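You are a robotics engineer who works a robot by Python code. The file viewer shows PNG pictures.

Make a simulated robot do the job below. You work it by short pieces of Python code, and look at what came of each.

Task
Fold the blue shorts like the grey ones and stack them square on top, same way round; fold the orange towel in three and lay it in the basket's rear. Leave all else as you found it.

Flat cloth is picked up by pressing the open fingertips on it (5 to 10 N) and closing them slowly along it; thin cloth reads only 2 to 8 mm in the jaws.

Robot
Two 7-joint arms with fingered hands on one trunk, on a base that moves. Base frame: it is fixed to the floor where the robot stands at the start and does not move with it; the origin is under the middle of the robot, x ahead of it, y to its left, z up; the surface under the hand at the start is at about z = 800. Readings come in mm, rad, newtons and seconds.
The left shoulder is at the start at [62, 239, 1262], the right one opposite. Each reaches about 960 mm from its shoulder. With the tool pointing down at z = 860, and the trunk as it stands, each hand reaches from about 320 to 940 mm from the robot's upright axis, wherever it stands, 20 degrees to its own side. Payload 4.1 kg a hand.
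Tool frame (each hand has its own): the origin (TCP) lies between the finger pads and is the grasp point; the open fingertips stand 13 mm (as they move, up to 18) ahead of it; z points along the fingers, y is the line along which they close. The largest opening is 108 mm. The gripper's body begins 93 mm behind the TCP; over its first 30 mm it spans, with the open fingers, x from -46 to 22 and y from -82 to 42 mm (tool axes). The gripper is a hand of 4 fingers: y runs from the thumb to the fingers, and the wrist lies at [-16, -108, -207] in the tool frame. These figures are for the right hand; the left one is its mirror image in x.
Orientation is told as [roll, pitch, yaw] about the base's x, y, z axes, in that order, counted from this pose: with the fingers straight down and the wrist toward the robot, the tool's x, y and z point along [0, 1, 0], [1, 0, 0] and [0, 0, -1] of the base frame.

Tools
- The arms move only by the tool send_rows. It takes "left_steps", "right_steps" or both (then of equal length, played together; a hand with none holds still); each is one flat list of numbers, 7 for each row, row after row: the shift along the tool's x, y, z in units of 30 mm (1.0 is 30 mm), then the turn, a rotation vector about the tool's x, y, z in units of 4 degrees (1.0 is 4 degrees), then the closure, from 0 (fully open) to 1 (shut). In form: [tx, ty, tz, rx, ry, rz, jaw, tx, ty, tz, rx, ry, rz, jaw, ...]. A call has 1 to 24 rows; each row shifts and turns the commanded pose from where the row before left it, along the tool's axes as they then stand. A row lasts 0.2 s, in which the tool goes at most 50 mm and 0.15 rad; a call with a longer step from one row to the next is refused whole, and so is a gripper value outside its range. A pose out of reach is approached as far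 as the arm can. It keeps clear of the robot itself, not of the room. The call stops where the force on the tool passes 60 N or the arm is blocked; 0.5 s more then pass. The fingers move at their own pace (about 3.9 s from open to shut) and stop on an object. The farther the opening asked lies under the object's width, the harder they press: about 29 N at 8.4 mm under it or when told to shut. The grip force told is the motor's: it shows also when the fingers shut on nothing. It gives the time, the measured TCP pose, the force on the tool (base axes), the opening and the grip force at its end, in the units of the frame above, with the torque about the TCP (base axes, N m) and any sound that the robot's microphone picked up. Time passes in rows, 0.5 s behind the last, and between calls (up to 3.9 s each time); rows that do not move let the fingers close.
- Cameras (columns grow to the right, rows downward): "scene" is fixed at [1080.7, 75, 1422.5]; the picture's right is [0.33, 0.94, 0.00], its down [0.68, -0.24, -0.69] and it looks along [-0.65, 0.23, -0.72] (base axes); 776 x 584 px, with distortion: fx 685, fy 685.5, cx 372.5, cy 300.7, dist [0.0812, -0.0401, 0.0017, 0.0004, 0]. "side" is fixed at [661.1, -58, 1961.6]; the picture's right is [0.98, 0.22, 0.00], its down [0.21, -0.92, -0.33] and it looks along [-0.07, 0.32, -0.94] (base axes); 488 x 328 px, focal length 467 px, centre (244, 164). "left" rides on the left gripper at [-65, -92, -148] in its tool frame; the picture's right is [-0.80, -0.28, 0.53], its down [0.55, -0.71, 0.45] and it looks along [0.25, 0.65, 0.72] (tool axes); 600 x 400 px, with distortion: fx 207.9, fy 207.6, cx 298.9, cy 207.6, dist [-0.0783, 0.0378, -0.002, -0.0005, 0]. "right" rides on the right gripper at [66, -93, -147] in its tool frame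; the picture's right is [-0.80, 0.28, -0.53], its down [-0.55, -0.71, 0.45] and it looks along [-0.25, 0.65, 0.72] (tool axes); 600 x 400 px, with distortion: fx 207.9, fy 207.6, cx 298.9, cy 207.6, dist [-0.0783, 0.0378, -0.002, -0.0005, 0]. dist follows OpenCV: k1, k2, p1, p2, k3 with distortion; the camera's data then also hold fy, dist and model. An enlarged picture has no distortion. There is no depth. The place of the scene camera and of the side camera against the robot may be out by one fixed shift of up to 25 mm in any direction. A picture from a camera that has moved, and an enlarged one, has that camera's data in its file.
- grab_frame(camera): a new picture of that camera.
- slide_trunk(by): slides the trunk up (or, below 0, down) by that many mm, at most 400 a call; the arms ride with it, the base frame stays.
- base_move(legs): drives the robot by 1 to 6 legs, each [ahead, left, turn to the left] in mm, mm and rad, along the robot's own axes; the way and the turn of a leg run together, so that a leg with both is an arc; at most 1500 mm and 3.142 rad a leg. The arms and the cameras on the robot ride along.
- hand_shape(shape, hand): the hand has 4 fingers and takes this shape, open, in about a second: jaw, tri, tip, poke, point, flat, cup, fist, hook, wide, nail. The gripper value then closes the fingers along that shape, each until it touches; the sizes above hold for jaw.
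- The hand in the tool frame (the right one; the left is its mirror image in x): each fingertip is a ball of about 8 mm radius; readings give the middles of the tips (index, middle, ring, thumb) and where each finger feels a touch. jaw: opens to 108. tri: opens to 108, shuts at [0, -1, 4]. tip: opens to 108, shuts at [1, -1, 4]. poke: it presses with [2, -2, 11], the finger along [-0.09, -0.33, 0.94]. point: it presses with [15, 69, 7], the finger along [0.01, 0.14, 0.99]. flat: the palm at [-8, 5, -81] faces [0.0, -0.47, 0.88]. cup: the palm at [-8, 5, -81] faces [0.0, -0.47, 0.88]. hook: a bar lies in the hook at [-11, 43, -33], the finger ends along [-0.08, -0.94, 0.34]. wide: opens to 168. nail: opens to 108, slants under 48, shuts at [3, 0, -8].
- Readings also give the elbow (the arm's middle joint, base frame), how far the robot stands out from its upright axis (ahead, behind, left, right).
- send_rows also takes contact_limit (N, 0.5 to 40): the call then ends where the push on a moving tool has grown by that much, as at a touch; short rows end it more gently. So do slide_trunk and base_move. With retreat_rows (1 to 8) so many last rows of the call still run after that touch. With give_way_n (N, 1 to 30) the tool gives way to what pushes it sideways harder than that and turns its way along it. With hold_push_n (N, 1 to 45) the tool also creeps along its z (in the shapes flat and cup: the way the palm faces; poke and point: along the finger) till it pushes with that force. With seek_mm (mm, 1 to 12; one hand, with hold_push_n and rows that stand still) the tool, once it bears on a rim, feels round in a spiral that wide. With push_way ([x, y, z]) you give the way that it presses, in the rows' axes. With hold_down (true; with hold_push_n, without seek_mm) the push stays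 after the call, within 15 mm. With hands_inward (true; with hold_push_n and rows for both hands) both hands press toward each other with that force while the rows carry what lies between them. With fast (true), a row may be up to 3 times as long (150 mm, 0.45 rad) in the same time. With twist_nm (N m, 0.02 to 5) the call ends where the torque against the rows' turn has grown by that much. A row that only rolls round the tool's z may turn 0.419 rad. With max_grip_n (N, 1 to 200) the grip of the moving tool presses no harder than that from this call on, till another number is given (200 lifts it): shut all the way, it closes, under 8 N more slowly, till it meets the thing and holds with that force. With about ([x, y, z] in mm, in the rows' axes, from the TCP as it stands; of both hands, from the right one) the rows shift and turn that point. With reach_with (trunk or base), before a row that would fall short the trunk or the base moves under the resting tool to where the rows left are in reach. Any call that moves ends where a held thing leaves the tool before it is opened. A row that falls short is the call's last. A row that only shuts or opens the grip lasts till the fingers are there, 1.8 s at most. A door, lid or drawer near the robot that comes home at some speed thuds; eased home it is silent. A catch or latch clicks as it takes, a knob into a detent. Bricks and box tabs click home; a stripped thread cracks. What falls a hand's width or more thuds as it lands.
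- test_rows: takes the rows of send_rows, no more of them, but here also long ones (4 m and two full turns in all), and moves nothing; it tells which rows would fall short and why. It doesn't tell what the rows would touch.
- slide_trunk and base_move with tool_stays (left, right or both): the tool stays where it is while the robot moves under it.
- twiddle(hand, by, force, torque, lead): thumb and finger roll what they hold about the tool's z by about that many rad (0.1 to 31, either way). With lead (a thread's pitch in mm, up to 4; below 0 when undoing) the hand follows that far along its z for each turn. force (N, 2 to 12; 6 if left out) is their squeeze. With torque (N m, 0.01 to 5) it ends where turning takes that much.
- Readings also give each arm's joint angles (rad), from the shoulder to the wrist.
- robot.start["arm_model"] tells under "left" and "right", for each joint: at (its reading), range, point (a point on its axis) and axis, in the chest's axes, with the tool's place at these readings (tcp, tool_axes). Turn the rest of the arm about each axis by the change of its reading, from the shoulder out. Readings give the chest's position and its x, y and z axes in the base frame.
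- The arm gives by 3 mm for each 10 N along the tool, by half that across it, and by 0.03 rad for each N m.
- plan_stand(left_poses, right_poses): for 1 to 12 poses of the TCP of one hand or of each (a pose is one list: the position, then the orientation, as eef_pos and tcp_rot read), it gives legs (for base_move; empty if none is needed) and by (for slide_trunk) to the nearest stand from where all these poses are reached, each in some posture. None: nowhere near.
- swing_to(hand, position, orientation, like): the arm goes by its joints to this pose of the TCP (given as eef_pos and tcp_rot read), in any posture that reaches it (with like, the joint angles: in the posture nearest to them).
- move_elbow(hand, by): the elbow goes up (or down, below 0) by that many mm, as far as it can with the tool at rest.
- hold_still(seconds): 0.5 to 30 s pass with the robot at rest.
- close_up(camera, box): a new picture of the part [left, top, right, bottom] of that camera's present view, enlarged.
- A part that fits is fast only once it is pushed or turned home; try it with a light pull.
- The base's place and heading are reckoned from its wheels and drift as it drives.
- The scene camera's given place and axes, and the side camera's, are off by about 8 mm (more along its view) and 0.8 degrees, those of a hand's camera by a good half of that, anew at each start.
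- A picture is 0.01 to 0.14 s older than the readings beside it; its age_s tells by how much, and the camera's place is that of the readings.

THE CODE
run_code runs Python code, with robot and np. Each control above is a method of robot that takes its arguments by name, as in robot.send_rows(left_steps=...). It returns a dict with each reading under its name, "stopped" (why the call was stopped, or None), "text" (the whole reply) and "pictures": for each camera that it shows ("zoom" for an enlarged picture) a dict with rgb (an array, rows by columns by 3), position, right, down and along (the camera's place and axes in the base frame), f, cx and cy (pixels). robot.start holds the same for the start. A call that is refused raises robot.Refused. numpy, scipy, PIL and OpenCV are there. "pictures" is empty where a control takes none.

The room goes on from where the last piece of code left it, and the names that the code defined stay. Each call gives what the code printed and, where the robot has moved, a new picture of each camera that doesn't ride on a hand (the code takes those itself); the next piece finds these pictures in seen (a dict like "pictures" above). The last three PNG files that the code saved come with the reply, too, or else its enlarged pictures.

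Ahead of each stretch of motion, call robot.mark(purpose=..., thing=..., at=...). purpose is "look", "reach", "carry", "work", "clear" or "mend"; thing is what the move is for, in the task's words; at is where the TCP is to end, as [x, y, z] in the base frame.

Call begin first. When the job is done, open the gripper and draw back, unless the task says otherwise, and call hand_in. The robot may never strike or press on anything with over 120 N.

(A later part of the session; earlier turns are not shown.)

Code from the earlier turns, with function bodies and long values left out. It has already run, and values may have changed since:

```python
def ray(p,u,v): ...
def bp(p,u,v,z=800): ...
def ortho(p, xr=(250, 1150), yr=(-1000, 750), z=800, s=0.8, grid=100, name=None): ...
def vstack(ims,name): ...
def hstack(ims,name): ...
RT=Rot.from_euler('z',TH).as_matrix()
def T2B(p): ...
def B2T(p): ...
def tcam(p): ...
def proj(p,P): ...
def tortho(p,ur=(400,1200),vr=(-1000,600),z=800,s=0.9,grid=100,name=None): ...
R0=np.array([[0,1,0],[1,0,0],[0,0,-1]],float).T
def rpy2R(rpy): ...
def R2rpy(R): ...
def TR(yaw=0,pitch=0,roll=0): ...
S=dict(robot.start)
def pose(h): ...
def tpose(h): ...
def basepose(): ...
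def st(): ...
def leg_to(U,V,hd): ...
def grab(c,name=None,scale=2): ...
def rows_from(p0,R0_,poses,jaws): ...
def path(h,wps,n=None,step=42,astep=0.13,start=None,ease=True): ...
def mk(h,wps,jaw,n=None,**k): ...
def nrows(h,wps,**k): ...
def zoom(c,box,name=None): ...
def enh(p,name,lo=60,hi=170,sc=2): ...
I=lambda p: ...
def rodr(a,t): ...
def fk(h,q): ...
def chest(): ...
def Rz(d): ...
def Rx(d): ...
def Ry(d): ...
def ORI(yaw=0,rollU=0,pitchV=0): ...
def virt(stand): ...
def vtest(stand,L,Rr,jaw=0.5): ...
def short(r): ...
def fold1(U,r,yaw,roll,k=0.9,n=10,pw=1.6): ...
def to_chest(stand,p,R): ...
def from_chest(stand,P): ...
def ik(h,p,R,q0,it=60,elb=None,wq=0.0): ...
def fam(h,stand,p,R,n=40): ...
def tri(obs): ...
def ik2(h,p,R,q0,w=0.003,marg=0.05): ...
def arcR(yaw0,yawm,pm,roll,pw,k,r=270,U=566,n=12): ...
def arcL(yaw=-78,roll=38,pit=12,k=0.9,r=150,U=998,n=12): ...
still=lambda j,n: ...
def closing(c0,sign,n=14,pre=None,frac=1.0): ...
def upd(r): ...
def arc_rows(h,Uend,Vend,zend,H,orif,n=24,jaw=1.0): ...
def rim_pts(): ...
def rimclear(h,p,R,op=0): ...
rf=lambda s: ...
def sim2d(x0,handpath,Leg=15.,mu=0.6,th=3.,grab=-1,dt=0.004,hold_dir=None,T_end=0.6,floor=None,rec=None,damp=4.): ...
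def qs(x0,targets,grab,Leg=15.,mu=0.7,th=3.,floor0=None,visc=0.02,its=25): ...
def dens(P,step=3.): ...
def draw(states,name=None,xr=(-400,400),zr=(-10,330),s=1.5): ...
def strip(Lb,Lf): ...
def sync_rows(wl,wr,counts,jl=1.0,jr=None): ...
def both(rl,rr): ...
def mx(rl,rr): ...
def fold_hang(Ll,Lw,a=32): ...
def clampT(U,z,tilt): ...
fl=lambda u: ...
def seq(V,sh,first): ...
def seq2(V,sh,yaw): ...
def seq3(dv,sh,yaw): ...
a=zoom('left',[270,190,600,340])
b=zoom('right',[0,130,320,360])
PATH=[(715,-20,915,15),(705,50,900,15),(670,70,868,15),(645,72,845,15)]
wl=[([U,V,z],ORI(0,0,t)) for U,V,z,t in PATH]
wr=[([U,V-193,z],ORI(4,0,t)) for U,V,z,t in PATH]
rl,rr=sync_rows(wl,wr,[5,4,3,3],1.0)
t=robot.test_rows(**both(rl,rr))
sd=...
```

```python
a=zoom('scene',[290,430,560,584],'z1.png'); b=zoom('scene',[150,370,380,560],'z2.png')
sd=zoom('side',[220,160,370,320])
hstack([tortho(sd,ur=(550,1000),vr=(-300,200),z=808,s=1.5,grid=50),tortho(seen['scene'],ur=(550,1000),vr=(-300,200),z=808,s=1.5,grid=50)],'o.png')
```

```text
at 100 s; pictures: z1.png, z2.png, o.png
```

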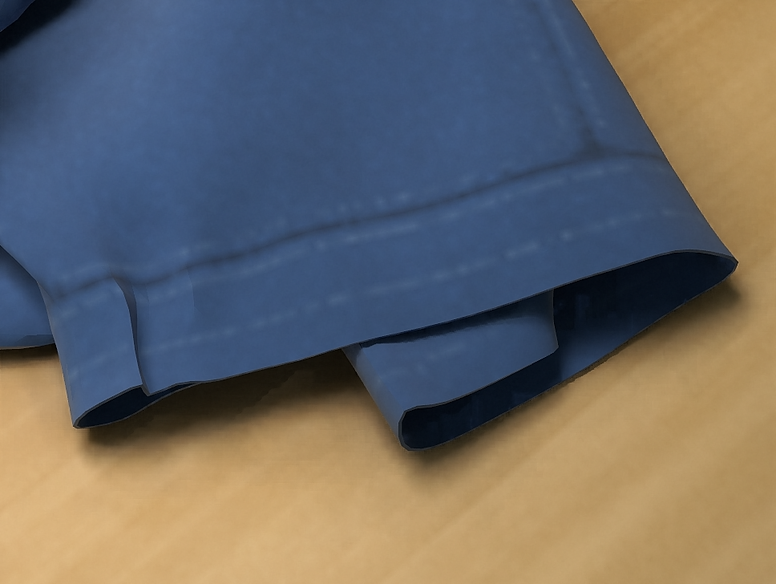

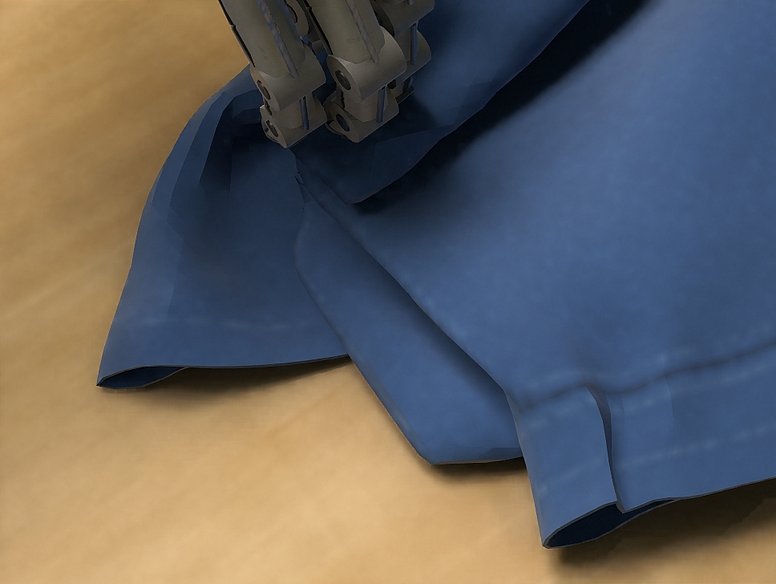

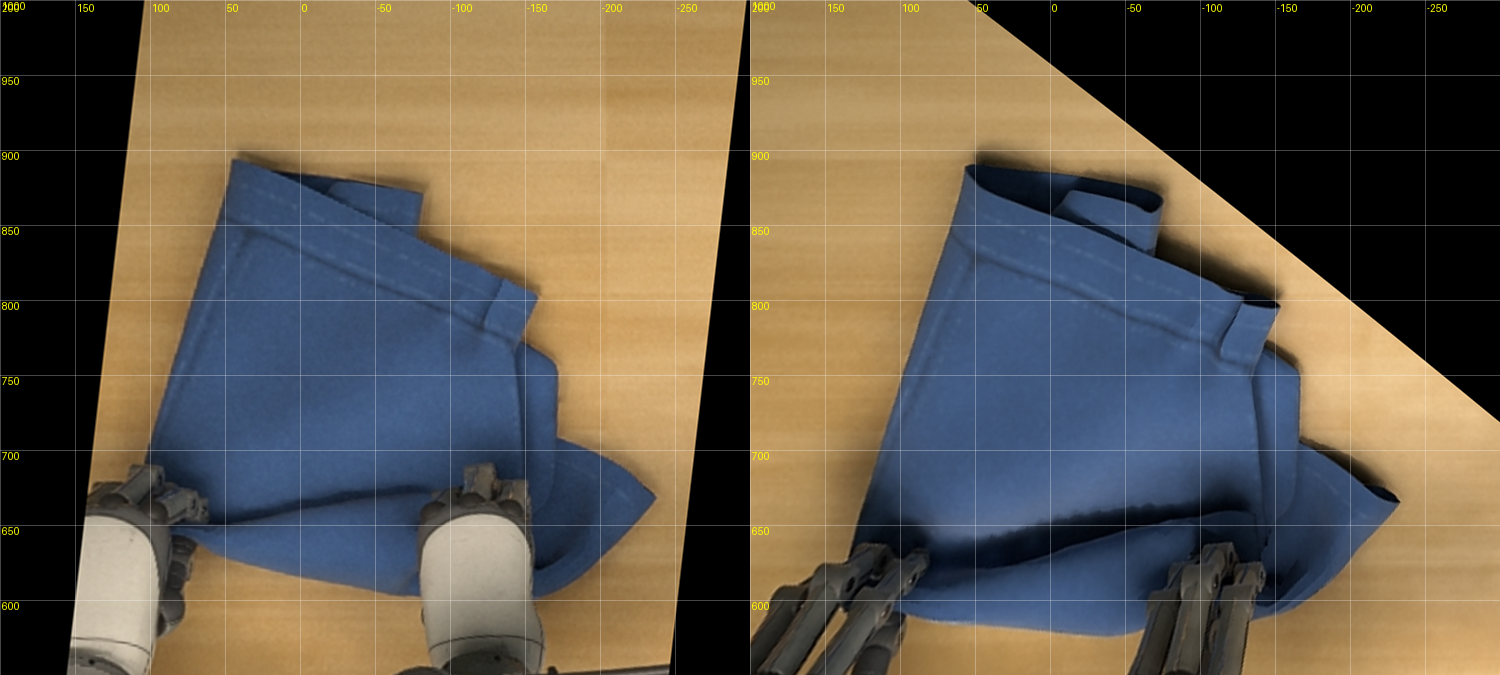

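```python
sd=zoom('side',[290,175,360,285]); enh(sd,'z1.png',0,200)
a=zoom('scene',[290,430,560,584])
wl=[([640,72,850],ORI(0,0,14)),([655,62,900],ORI(-3,0,8)),([760,-70,915],ORI(-20,0,-3))]
wr=[([641,-121,850],ORI(4,0,14)),([655,-135,900],ORI(6,0,8)),([760,-350,940],ORI(20,0,0))]
rl,rr=sync_rows(wl,wr,[5,4,8],[1,0.72,0.55,0.5]); t=robot.test_rows(**both(rl,rr)); print(mx(rl,rr),short(t))
if 'every row' in t['text']:
    robot.mark(purpose='mend',thing='blue shorts: lower half turned in',at=T2B([790,-135,815]).tolist())
    r=upd(robot.send_rows(**both(rl,rr))); st()
    Q={c:grab(c) for c in ['left','right']}
    hstack([I(Q['left']),I(Q['right'])],'h.png')
    hstack([tortho(Q['left'],ur=(550,1000),vr=(-300,200),z=808,s=1.5,grid=50),tortho(Q['right'],ur=(550,1000),vr=(-300,200),z=808,s=1.5,grid=50)],'o.png')
```

```text
[(31, np.float64(2.5)), (45, np.float64(2.0))] every row is in reach
t 104.9 stopped None base (array([ 157.8, -211. ]), np.float64(-19.54)) chest z 1260.8 out [690.0, 290.0, 680.0, 390.0]
left [761.6 -71.1 912.9] [ -1.1   3.1 -20.1] F [ 0.7  1.9 -1.1] open 52.5 grip 0.0 elbow [ 577.  264. 1291.] q [1.051, 1.503, -1.726, 2.302, 0.353, -0.838, 1.639]
right [ 761.  -351.3  939. ] [-0.1 -0.1 19.9] F [-0.2 -0.9  0.1] open 52.1 grip 0.1 elbow [ 490. -672. 1248.] q [1.417, 0.569, -1.452, 1.559, -2.094, 0.846, -2.346]
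at 105 s; pictures: scene, side, z1.png, h.png, o.png
```

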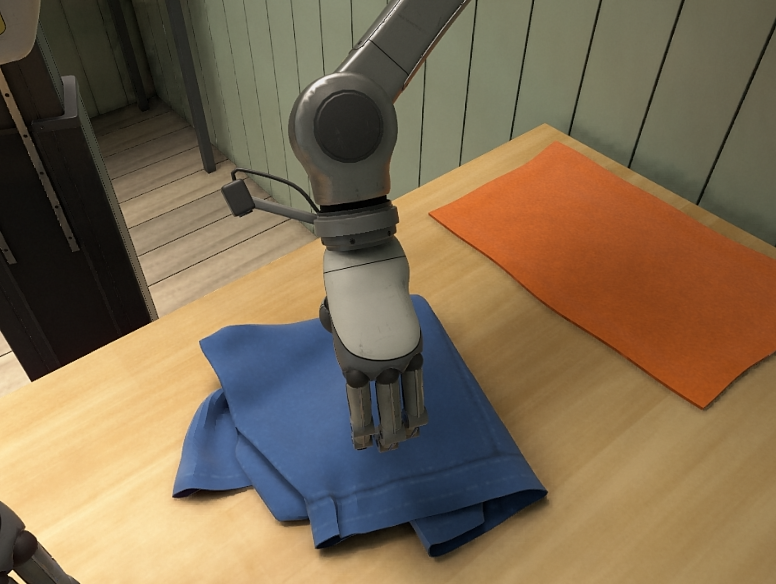

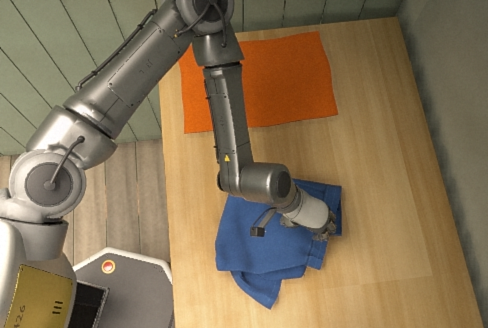

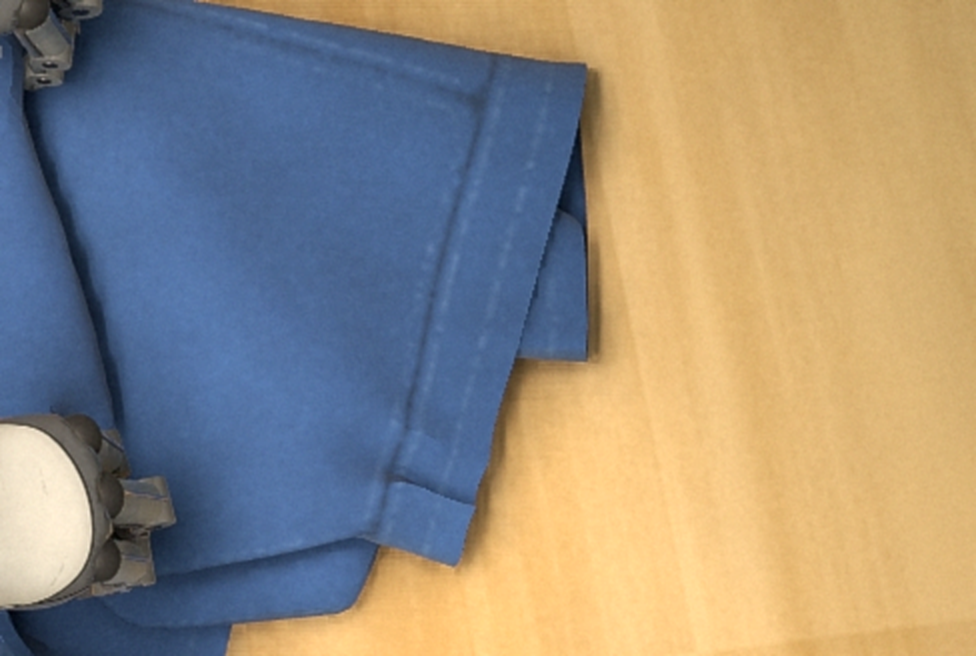

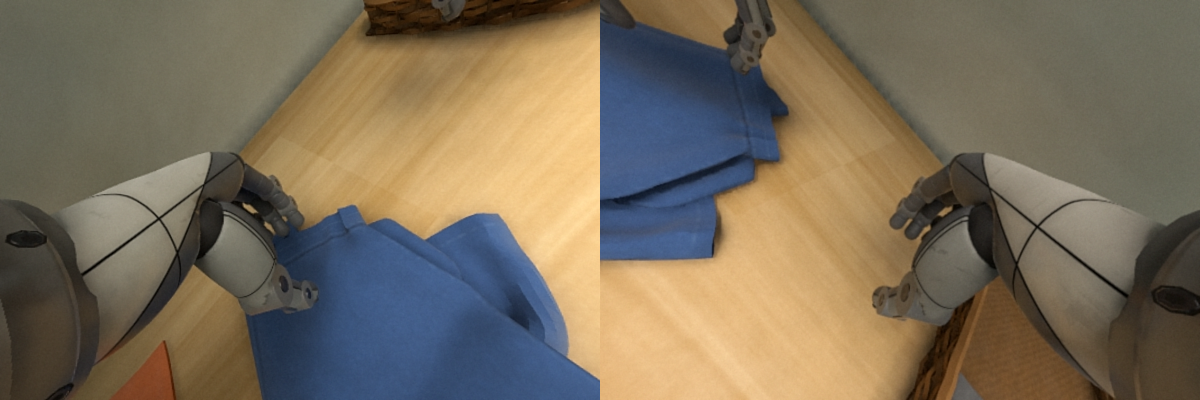

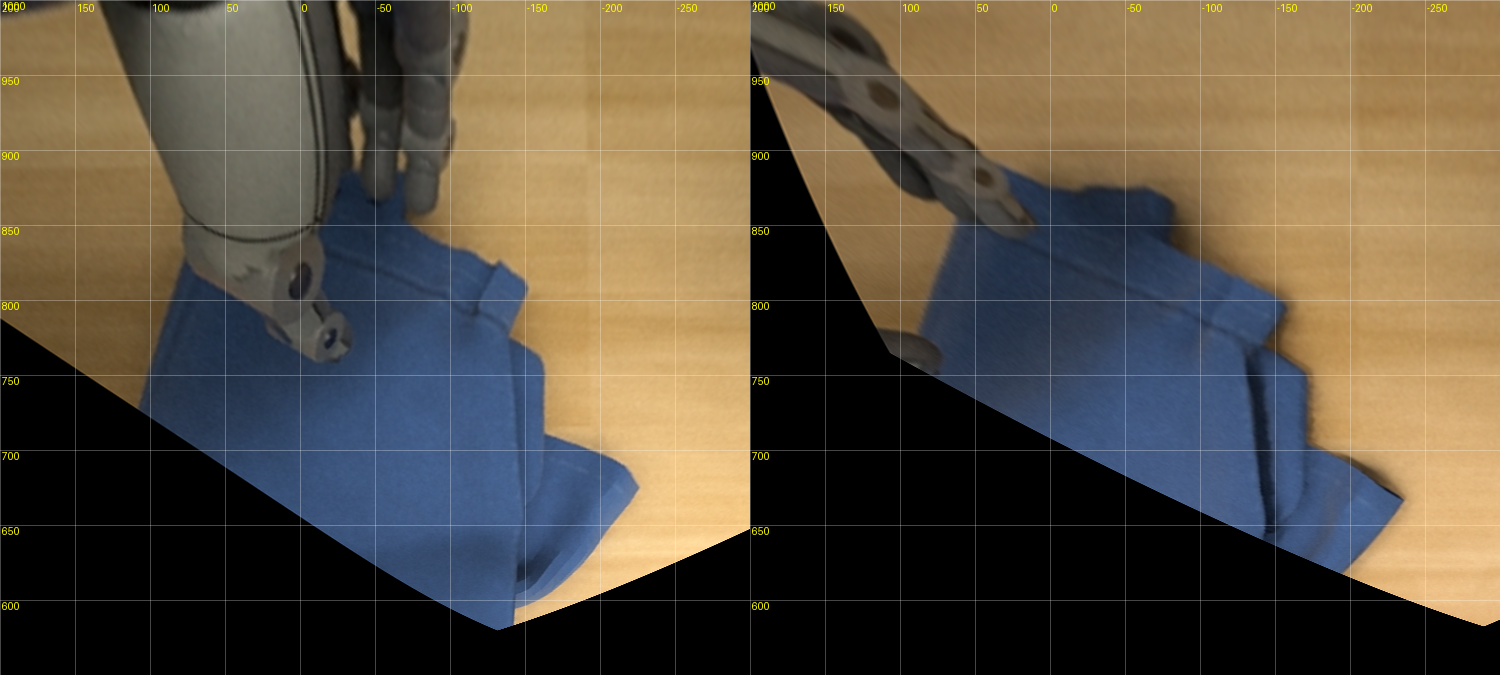

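```python
zl=zoom('left',[310,185,410,255]); zr=zoom('right',[120,95,220,200]); hstack([I(zl),I(zr)],'z1.png')
zs=zoom('scene',[260,480,440,584],'z2.png')
```

```text
at 105 s; pictures: z1.png, z2.png
```

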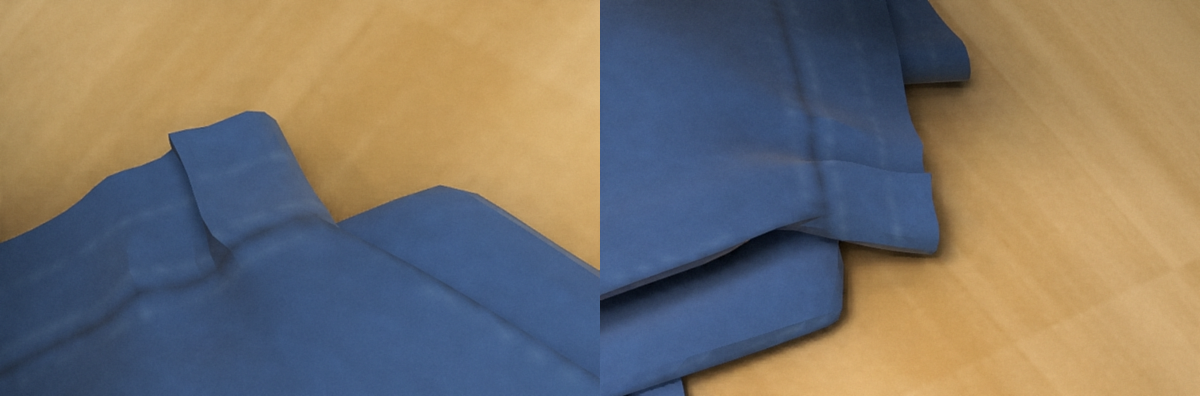

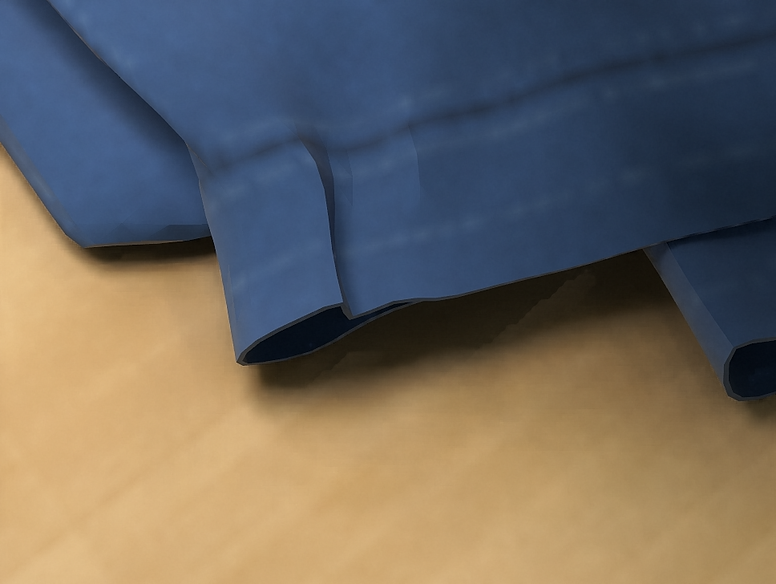

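```python
print('pleat',tri([(zl,168,133),(zr,331,174),(zs,341,302)]),tri([(zl,168,133),(zr,331,174)]))
print('corner',tri([(zl,272,118),(zr,338,250),(zs,238,362)]),tri([(zl,272,118),(zr,338,250)]))
print('band/seam',tri([(zl,335,225),(zr,215,222),(zs,200,178)]))
print('under piece',tri([(zl,442,185),(zr,238,318),(zs,85,247)]))
print('low fold',tri([(zr,370,75),(zs,727,375)]))
print('cams',[B2T(z['position']).round() for z in (zl,zr,zs)])
```

```text
pleat (array([ 809.3, -133.6,  826. ]), [5.1, 4.2, 2.4]) (array([ 814.9, -131.7,  818.4]), [3.5, 3.5])
corner (array([ 799.8, -154.4,  808.6]), [5.5, 4.5, 2.7]) (array([ 805.4, -153. ,  800.1]), [3.7, 3.7])
band/seam (array([ 764.6, -138.9,  820.8]), [4.3, 3.0, 1.9])
under piece (array([ 756.3, -164.5,  804.2]), [7.1, 5.1, 3.3])
low fold (array([865.6, -78.1, 808.4]), [3.7, 3.7])
cams [array([ 661., -101., 1066.]), array([ 650., -321., 1084.]), array([1045., -285., 1422.])]
at 105 s; pictures: none, as the robot has not moved
```

```python
def TP(yaw,pitch=0,roll=0): return RT@Rz(yaw)@Ry(-pitch)@Rx(roll)@R0
rl,_=sync_rows([([795,-126,850],TP(-23,-6)),([800,-133,820],TP(-23,-7))],None,[4,2],0.5); t=robot.test_rows(left_steps=rl); print(short(t))
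r=upd(robot.send_rows(left_steps=rl)); st()
r=upd(robot.send_rows(left_steps=[0,0,.08,0,0,0,.5]+still(.5,3),hold_push_n=5)); st(); print(S['left_touch'],S['left_fingertips'])
zl=zoom('left',[250,180,390,320]); zr=zoom('right',[100,80,240,200]); hstack([I(zl),I(zr)],'z1.png')
zs=zoom('scene',[240,450,440,584],'z2.png')
```

```text
every row is in reach
t 107.2 stopped None base (array([ 157.8, -211. ]), np.float64(-19.54)) chest z 1262.7 out [690.0, 290.0, 630.0, 390.0]
left [ 799.4 -132.1  820.9] [  0.2   6.9 -22.9] F [-0.1  0.7 -0.4] open 53.4 grip 0.1 elbow [ 637.  191. 1221.] q [1.03, 1.192, -1.745, 2.0, 0.41, -0.813, 1.593]
right [ 760.9 -351.1  939. ] [-0.1 -0.1 19.9] F [-0.2 -0.3  0.5] open 52.1 grip 0.0 elbow [ 490. -672. 1249.] q [1.414, 0.567, -1.452, 1.559, -2.098, 0.845, -2.344]
t 108.2 stopped None base (array([ 157.8, -211. ]), np.float64(-19.54)) chest z 1262.8 out [690.0, 290.0, 630.0, 390.0]
left [ 799.5 -132.   816.3] [  0.1   6.6 -22.9] F [0. 1. 6.] open 53.2 grip 0.0 elbow [ 636.  191. 1216.] q [1.014, 1.187, -1.738, 1.988, 0.391, -0.806, 1.599]
right [ 760.7 -351.1  939.1] [-0.1 -0.1 19.9] F [-0.3 -0.4  0.5] open 52.1 grip 0.0 elbow [ 490. -672. 1249.] q [1.414, 0.565, -1.454, 1.555, -2.098, 0.845, -2.346]
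[[-13.3, 34.8, 13.5], [13.9, 33.0, 13.5], None, None] [[-8.4, 34.2, 4.2], [9.5, 34.5, 4.3], [28.3, 34.7, -0.1], [2.6, -34.3, 2.6]]
at 108 s; pictures: scene, side, z1.png, z2.png
```

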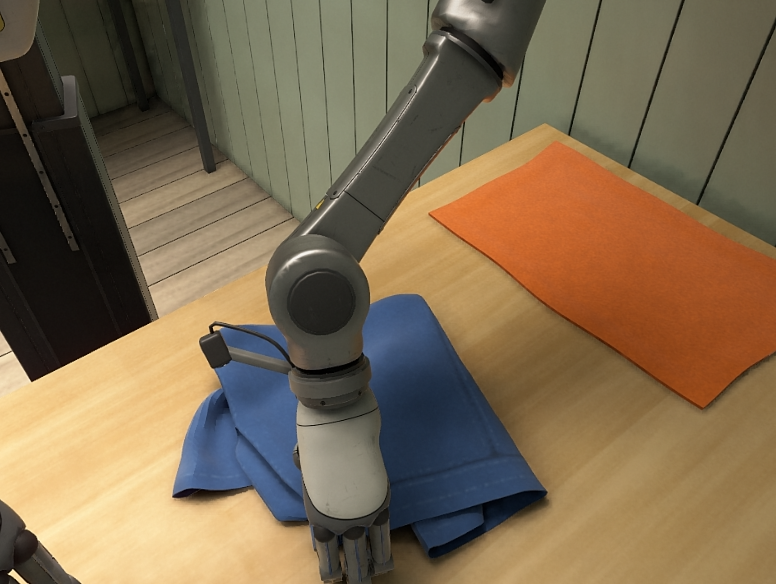

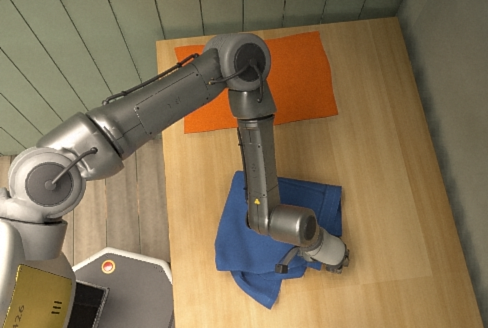

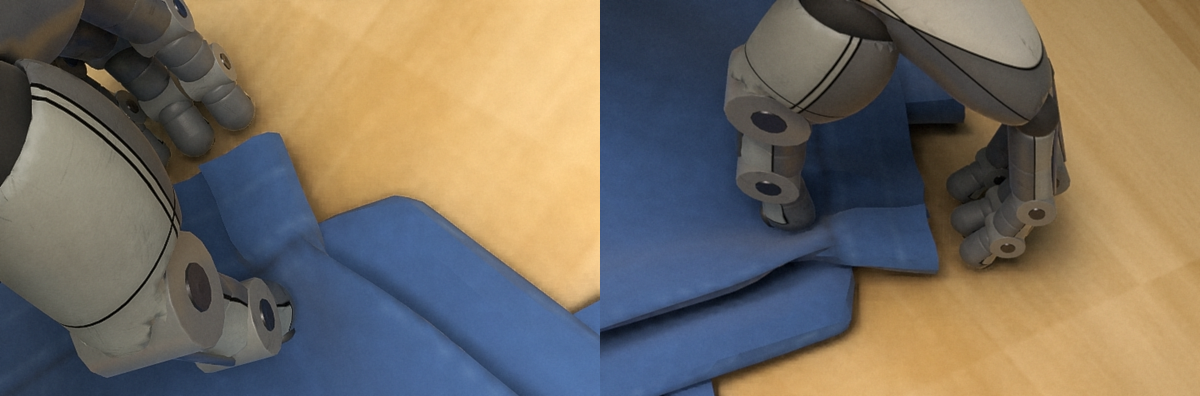

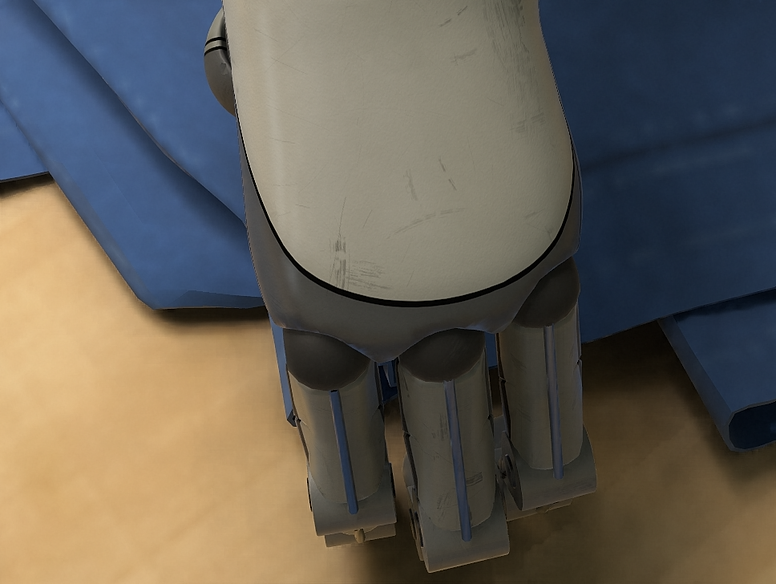

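```python
n=13; rows=[]
for c in np.linspace(.5,1,n+1)[1:]: rows+=[0,-12/n/30,3/n/30,0,0,0,float(c)]
r=upd(robot.send_rows(left_steps=rows+still(1.0,2),hold_push_n=5,max_grip_n=20)); st(); print(S['left_touch'],S['left_fingertips'])
zl=zoom('left',[250,180,390,320]); zr=zoom('right',[100,80,240,200]); hstack([I(zl),I(zr)],'z1.png')
```

```text
t 115.6 stopped None base (array([ 157.8, -211. ]), np.float64(-19.54)) chest z 1262.8 out [690.0, 290.0, 630.0, 390.0]
left [ 788.6 -127.5  813. ] [  0.1   6.6 -22.9] F [ 1.1 -1.2  5.3] open 7.0 grip 20.3 elbow [ 631.  197. 1212.] q [0.986, 1.197, -1.73, 2.012, 0.361, -0.82, 1.609]
right [ 760.6 -351.2  939.3] [-0.1 -0.1 19.9] F [ 0.4 -0.3  0.6] open 52.1 grip 0.1 elbow [ 490. -672. 1249.] q [1.414, 0.565, -1.452, 1.557, -2.098, 0.845, -2.344]
[[-3.9, 11.5, 12.0], None, None, None] [[-9.3, 10.3, 3.0], [9.7, 9.2, 2.7], [26.9, 6.8, 1.1], [-2.2, -2.5, 0.6]]
at 116 s; pictures: scene, side, z1.png
```

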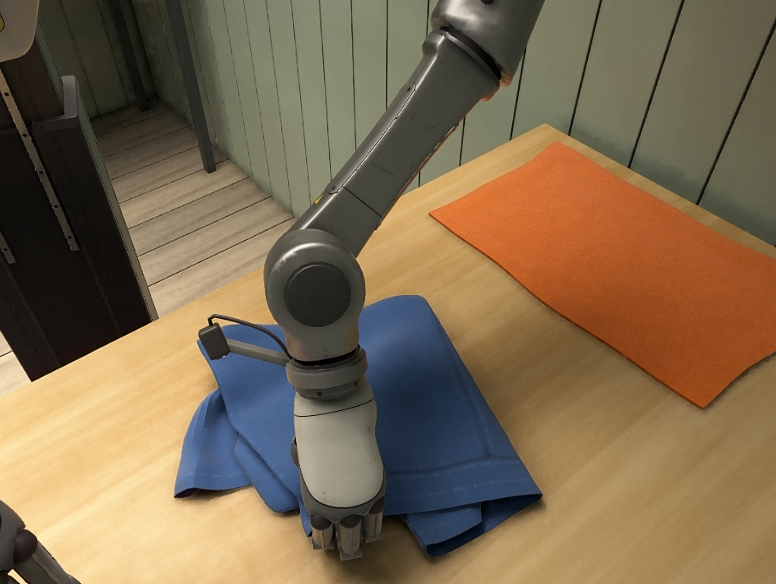

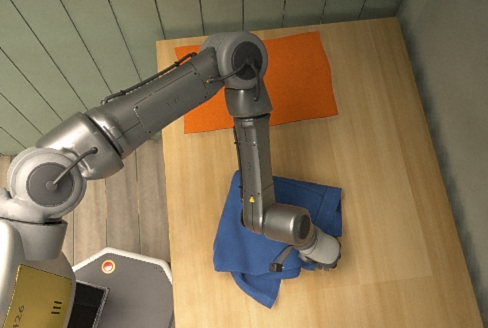

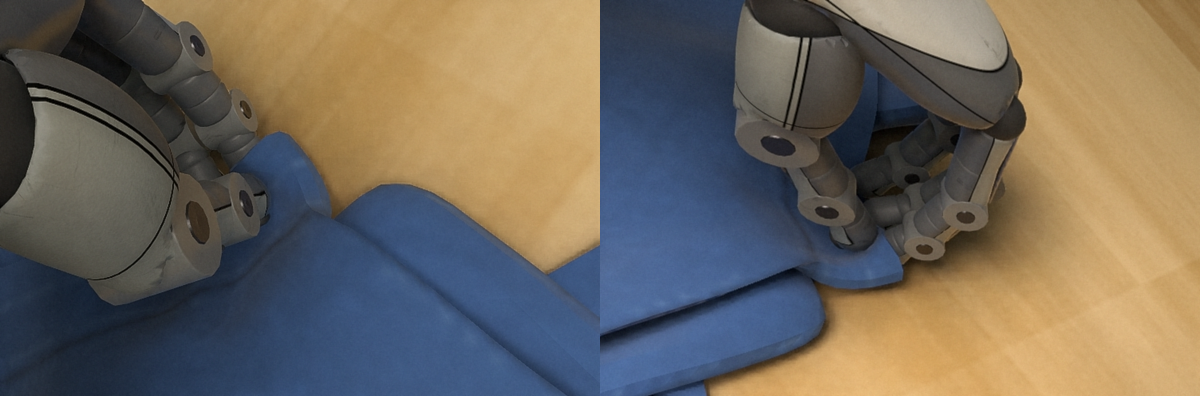

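```python
rl,_=sync_rows([([780,-115,860],TP(-23,-5)),([755,-70,903],TP(-20,0)),([725,-15,905],TP(-15,5))],None,[3,3,4],1.0); t=robot.test_rows(left_steps=rl); print(short(t))
r=upd(robot.send_rows(left_steps=rl)); st()
zr=zoom('right',[0,40,240,270],'z1.png')
zs=zoom('scene',[160,380,560,584],'z2.png')
```

```text
every row is in reach
t 118.3 stopped None base (array([ 157.8, -211. ]), np.float64(-19.54)) chest z 1260.8 out [690.0, 290.0, 690.0, 390.0]
left [724.2 -13.9 902.7] [ -0.1  -4.9 -15. ] F [-1.   0.  -2.7] open 1.4 grip 19.9 elbow [ 524.  304. 1288.] q [0.763, 1.628, -1.658, 2.367, -0.091, -0.874, 1.902]
right [ 760.7 -351.1  939.2] [-0.1 -0.1 19.9] F [0.6 0.8 0.6] open 52.1 grip 0.1 elbow [ 490. -672. 1248.] q [1.415, 0.569, -1.452, 1.557, -2.093, 0.845, -2.347]
at 118 s; pictures: scene, side, z1.png, z2.png
```

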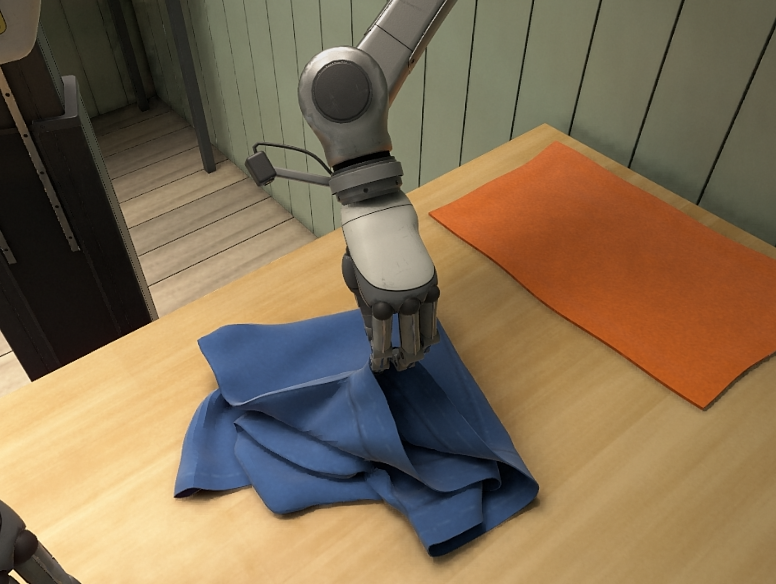

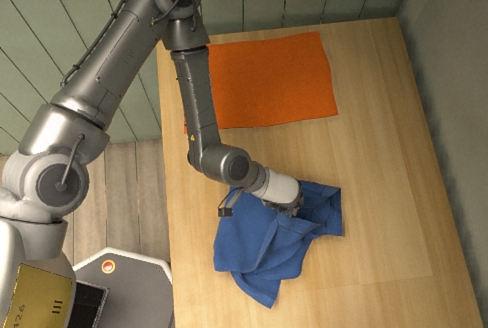

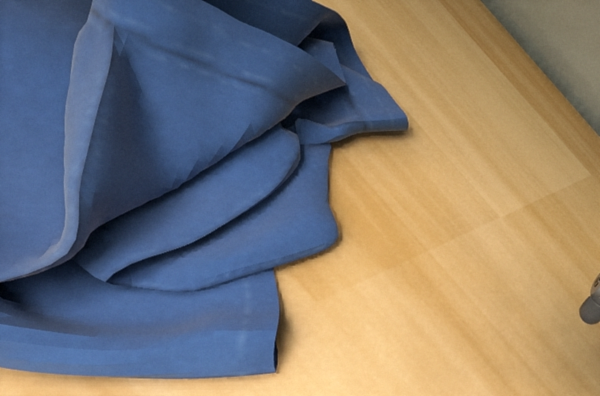

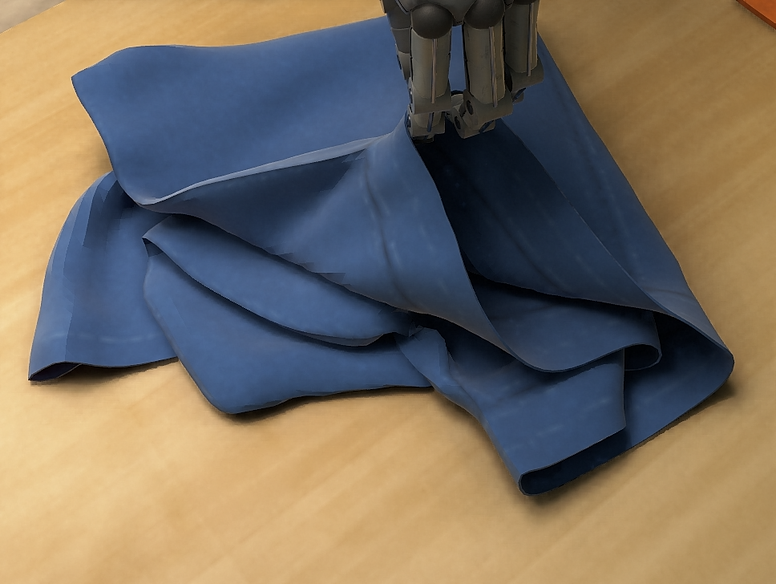

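```python
lg=leg_to(205,-140,0); print(lg)
robot.mark(purpose='mend',thing='blue shorts: lower half turned in',at=T2B([865,-40,818]).tolist())
r=upd(robot.base_move(legs=[lg],tool_stays='both')); st()
zr=zoom('right',[90,50,230,170],'z1.png')
zs=zoom('scene',[380,440,560,575],'z2.png')
sd=zoom('side',[295,175,365,250],'z3.png')
```

```text
[34.650858612803944, 78.38953646845843, 0.34110321638291125]
t 122.4 stopped None base (array([ 212.1, -144.8]), np.float64(-0.46)) chest z 1263.3 out [630.0, 290.0, 580.0, 610.0]
left [726.9 -14.9 902.3] [  0.1  -4.6 -14.9] F [-0.4  0.8 -0.4] open 1.6 grip 20.2 elbow [ 564.  357. 1189.] q [1.038, 1.023, -1.688, 2.334, 0.15, -1.203, 1.688]
right [ 762.2 -352.3  938.8] [-0.2 -0.1 20.1] F [0.  0.6 1. ] open 52.3 grip 0.1 elbow [ 538. -681. 1287.] q [1.236, 1.234, -1.454, 2.046, -2.258, 0.831, -2.112]
at 122 s; pictures: scene, side, z1.png, z2.png, z3.png
```

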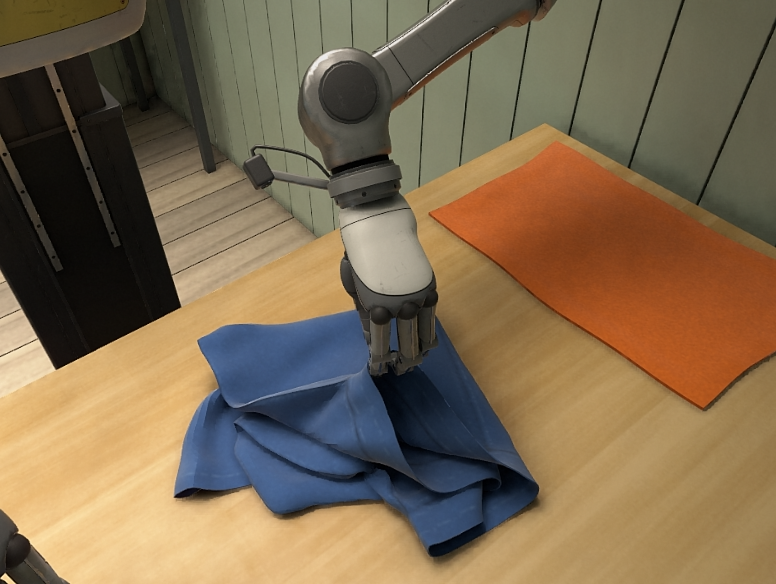

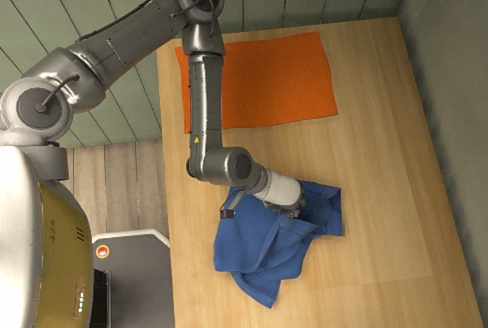

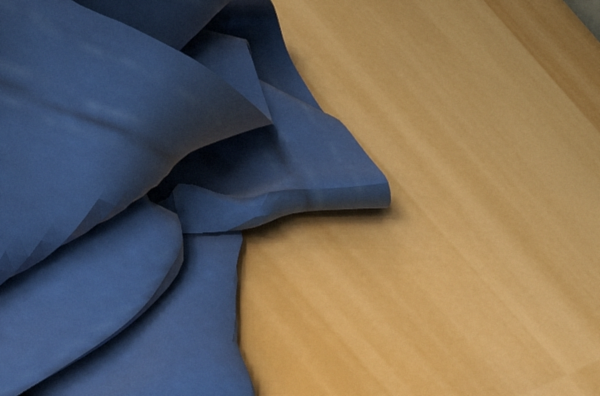

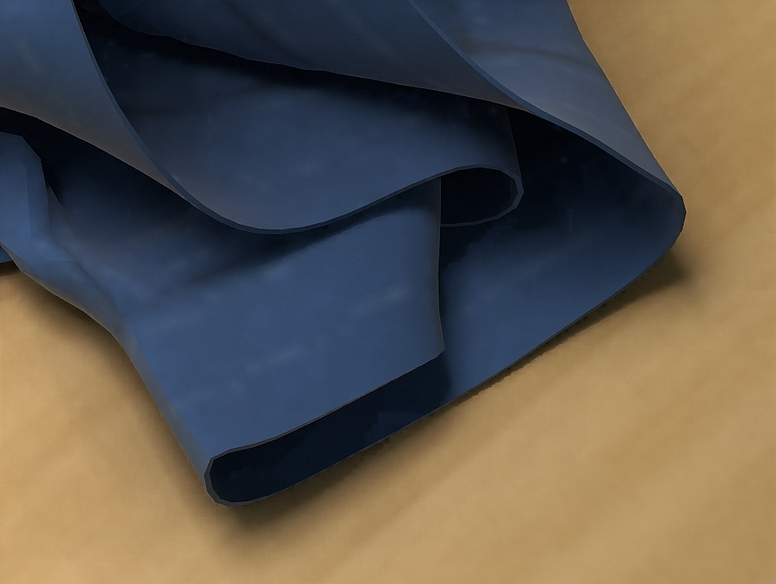

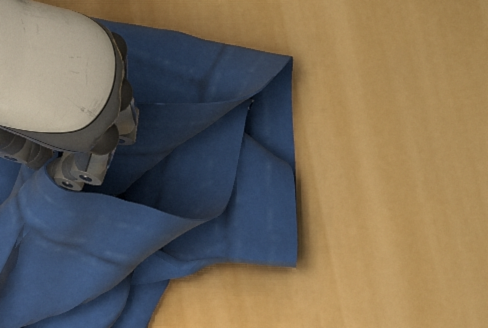

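```python
print('corner',tri([(zs,442,350),(zr,340,122),(sd,295,168)]),tri([(zs,442,350),(zr,340,122)]))
print('fold top',tri([(zs,212,462),(zr,388,186),(sd,296,266)]))
print('panel tip',tri([(zs,255,232),(zr,272,124),(sd,213,219)]))
print('panel loop',tri([(zs,500,168),(zr,247,42),(sd,248,108)]))
for z in (812,818): print(z,[B2T(bp(zr,u,v,z)).round()[:2] for u,v in [(340,122),(262,80),(388,186)]],[B2T(bp(sd,u,v,z)).round()[:2] for u,v in [(295,168),(245,133),(296,266)]],[B2T(bp(zs,u,v,z)).round()[:2] for u,v in [(442,350),(440,180),(212,462)]])
```

```text
corner (array([877. , -24.7, 813.9]), [6.5, 3.5, 5.3]) (array([875.9, -20.1, 810.2]), [4.0, 4.0])
fold top (array([865.6, -81.3, 823.4]), [4.1, 3.1, 5.7])
panel tip (array([829.9, -45.8, 828.5]), [9.6, 1.5, 10.5])
panel loop (array([855.4,  11.7, 825.5]), [5.4, 2.7, 5.4])
812 [array([875., -27.]), array([854.,   2.]), array([871., -71.])] [array([881., -29.]), array([856.,  -5.]), array([871., -85.])] [array([874., -17.]), array([845.,  12.]), array([862., -73.])]
818 [array([870., -34.]), array([850.,  -5.]), array([866., -76.])] [array([879., -30.]), array([854.,  -6.]), array([869., -85.])] [array([876., -20.]), array([847.,   9.]), array([864., -75.])]
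at 122 s; pictures: none, as the robot has not moved
```

```python
wr=[([850,-120,900],TP(50,-2)),([863,-32,855],TP(60,-4)),([862,-29,820],TP(60,-4))]
_,rr=sync_rows(None,wr,[7,4,3],[0.5,0.6,0.63,0.63]); t=robot.test_rows(right_steps=rr); print(mx(None,rr),short(t))
if 'every row' in t['text']:
    r=upd(robot.send_rows(right_steps=rr)); st(); print(S['right_touch'],S['right_fingertips'])
    zr=zoom('right',[230,180,370,330]); zl=zoom('left',[270,100,450,260]); hstack([I(zr),I(zl)],'z1.png')
    zs=zoom('scene',[360,430,560,584],'z2.png')
```

```text
[(43, np.float64(4.3))] right hand would fall short: row 9, 10, 11 (row 9: joint 7 at its end (1 is at the shoulder); short by 22.0 mm and 0.035 rad; another posture of the arm reaches the last pose; )
at 122 s; pictures: scene, side
```

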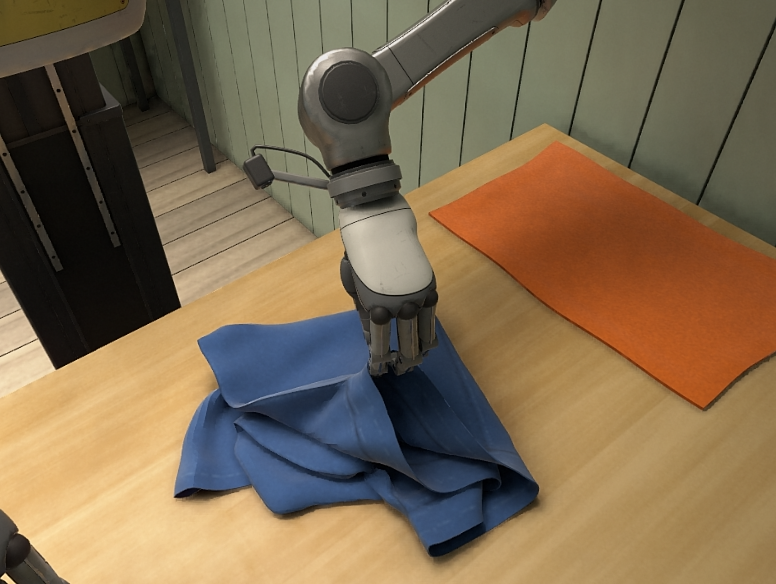

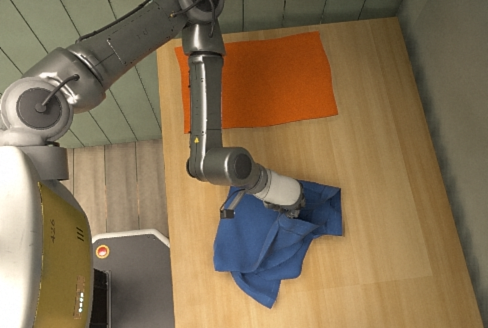

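```python
for y in (54,50,45):
    wr=[([845,-125,895],TP(y-14,-2)),([862,-32,852],TP(y-4,-4)),([862,-29,820],TP(y,-4))]
    _,rr=sync_rows(None,wr,[7,4,3],[0.5,0.6,0.63,0.63]); t=robot.test_rows(right_steps=rr); print(y,mx(None,rr),short(t))
    if 'every row' in t['text']: break
if 'every row' in t['text']:
    r=upd(robot.send_rows(right_steps=rr)); st(); print(S['right_touch'],S['right_fingertips'])
    zr=zoom('right',[230,180,370,330]); zl=zoom('left',[270,100,450,260]); hstack([I(zr),I(zl)],'z1.png')
    zs=zoom('scene',[360,430,560,584],'z2.png')
```

```text
54 [(41, np.float64(2.9))] right hand would fall short: row 13, 14 (row 13: joint 7 at its end (1 is at the shoulder); short by 8.0 mm and 0.017 rad; another posture of the arm reaches the last pose; )
50 [(41, np.float64(2.5))] every row is in reach
t 126.4 stopped None base (array([ 212.1, -144.8]), np.float64(-0.46)) chest z 1263.3 out [720.0, 290.0, 580.0, 320.0]
left [726.9 -13.7 902.2] [  0.   -4.6 -14.9] F [-1.   0.4 -0.7] open 1.6 grip 20.5 elbow [ 564.  357. 1189.] q [1.038, 1.023, -1.688, 2.335, 0.148, -1.204, 1.688]
right [862.4 -27.  820.5] [ 0.2  4.2 49.8] F [-1.1 -0.6  1.3] open 40.8 grip 0.1 elbow [ 664. -383. 1158.] q [1.257, 0.293, -1.477, 1.004, -1.806, 0.658, -2.988]
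None [[8.8, 28.1, 4.8], [-10.8, 28.1, 4.1], [-27.2, 28.5, -0.1], [-1.9, -28.8, 3.2]]
at 126 s; pictures: scene, side, z1.png, z2.png
```

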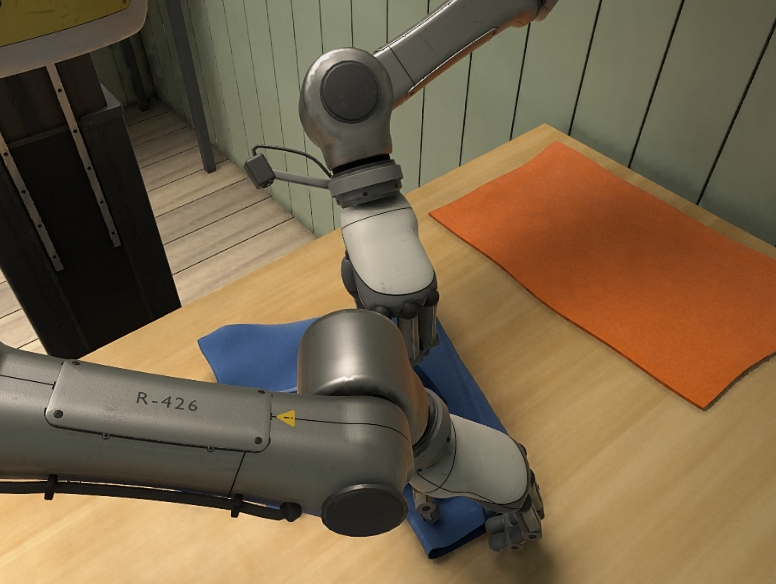

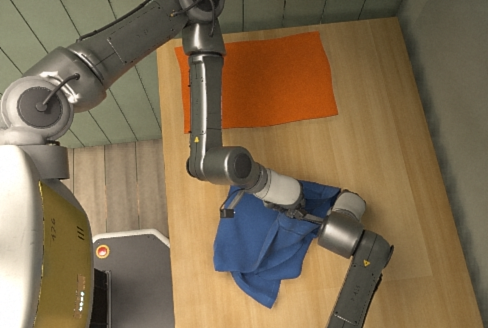

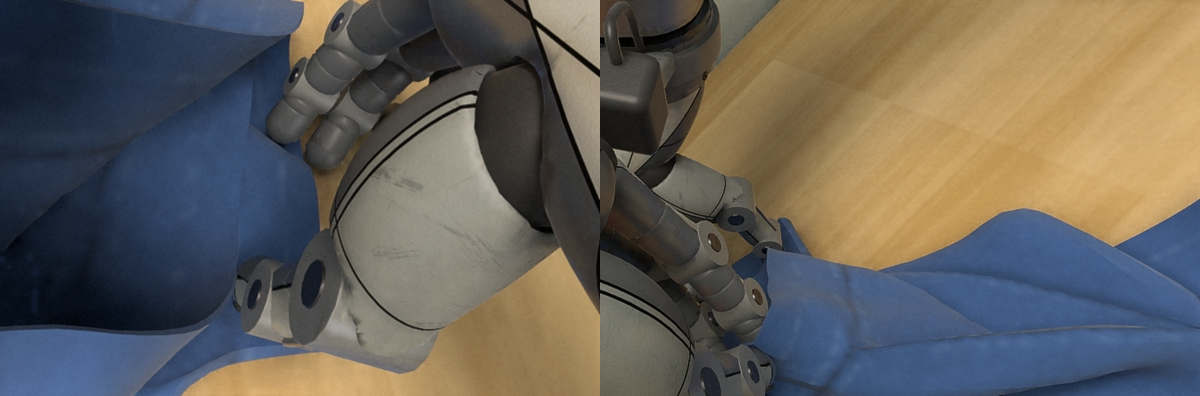

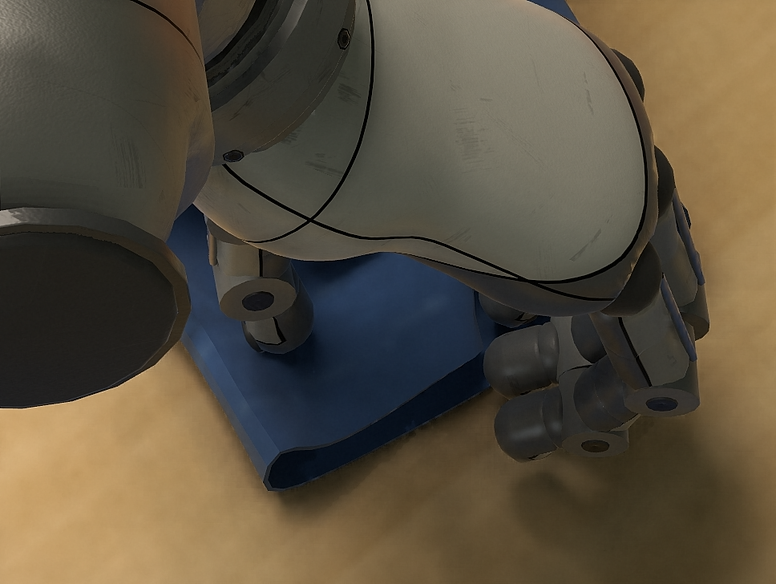

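```python
n=9; rows=[]
for c in np.linspace(.63,1,n+1)[1:]: rows+=[0,-10/n/30,2/n/30,0,0,0,float(c)]
r=upd(robot.send_rows(right_steps=rows+still(1.0,2),max_grip_n=20)); st(); print(S['right_touch'],S['right_fingertips'])
zr=zoom('right',[230,180,370,330],'z1.png')
zs=zoom('scene',[380,450,560,584],'z2.png')
```

```text
t 129.1 stopped None base (array([ 212.1, -144.8]), np.float64(-0.46)) chest z 1263.3 out [710.0, 290.0, 580.0, 320.0]
left [726.9 -13.7 902.2] [  0.   -4.6 -14.9] F [-1.   0.4 -0.7] open 1.6 grip 20.0 elbow [ 564.  357. 1189.] q [1.038, 1.023, -1.688, 2.335, 0.148, -1.204, 1.688]
right [855.6 -34.8 819.5] [ 0.2  4.2 49.8] F [-0.3 -0.8  1.6] open 5.5 grip 19.7 elbow [ 665. -392. 1160.] q [1.255, 0.321, -1.487, 1.052, -1.829, 0.654, -2.95]
None [[9.7, 10.5, 3.7], [-11.4, 8.4, 3.2], [-27.3, 5.3, -0.3], [1.7, -3.0, 0.1]]
at 129 s; pictures: scene, side, z1.png, z2.png
```

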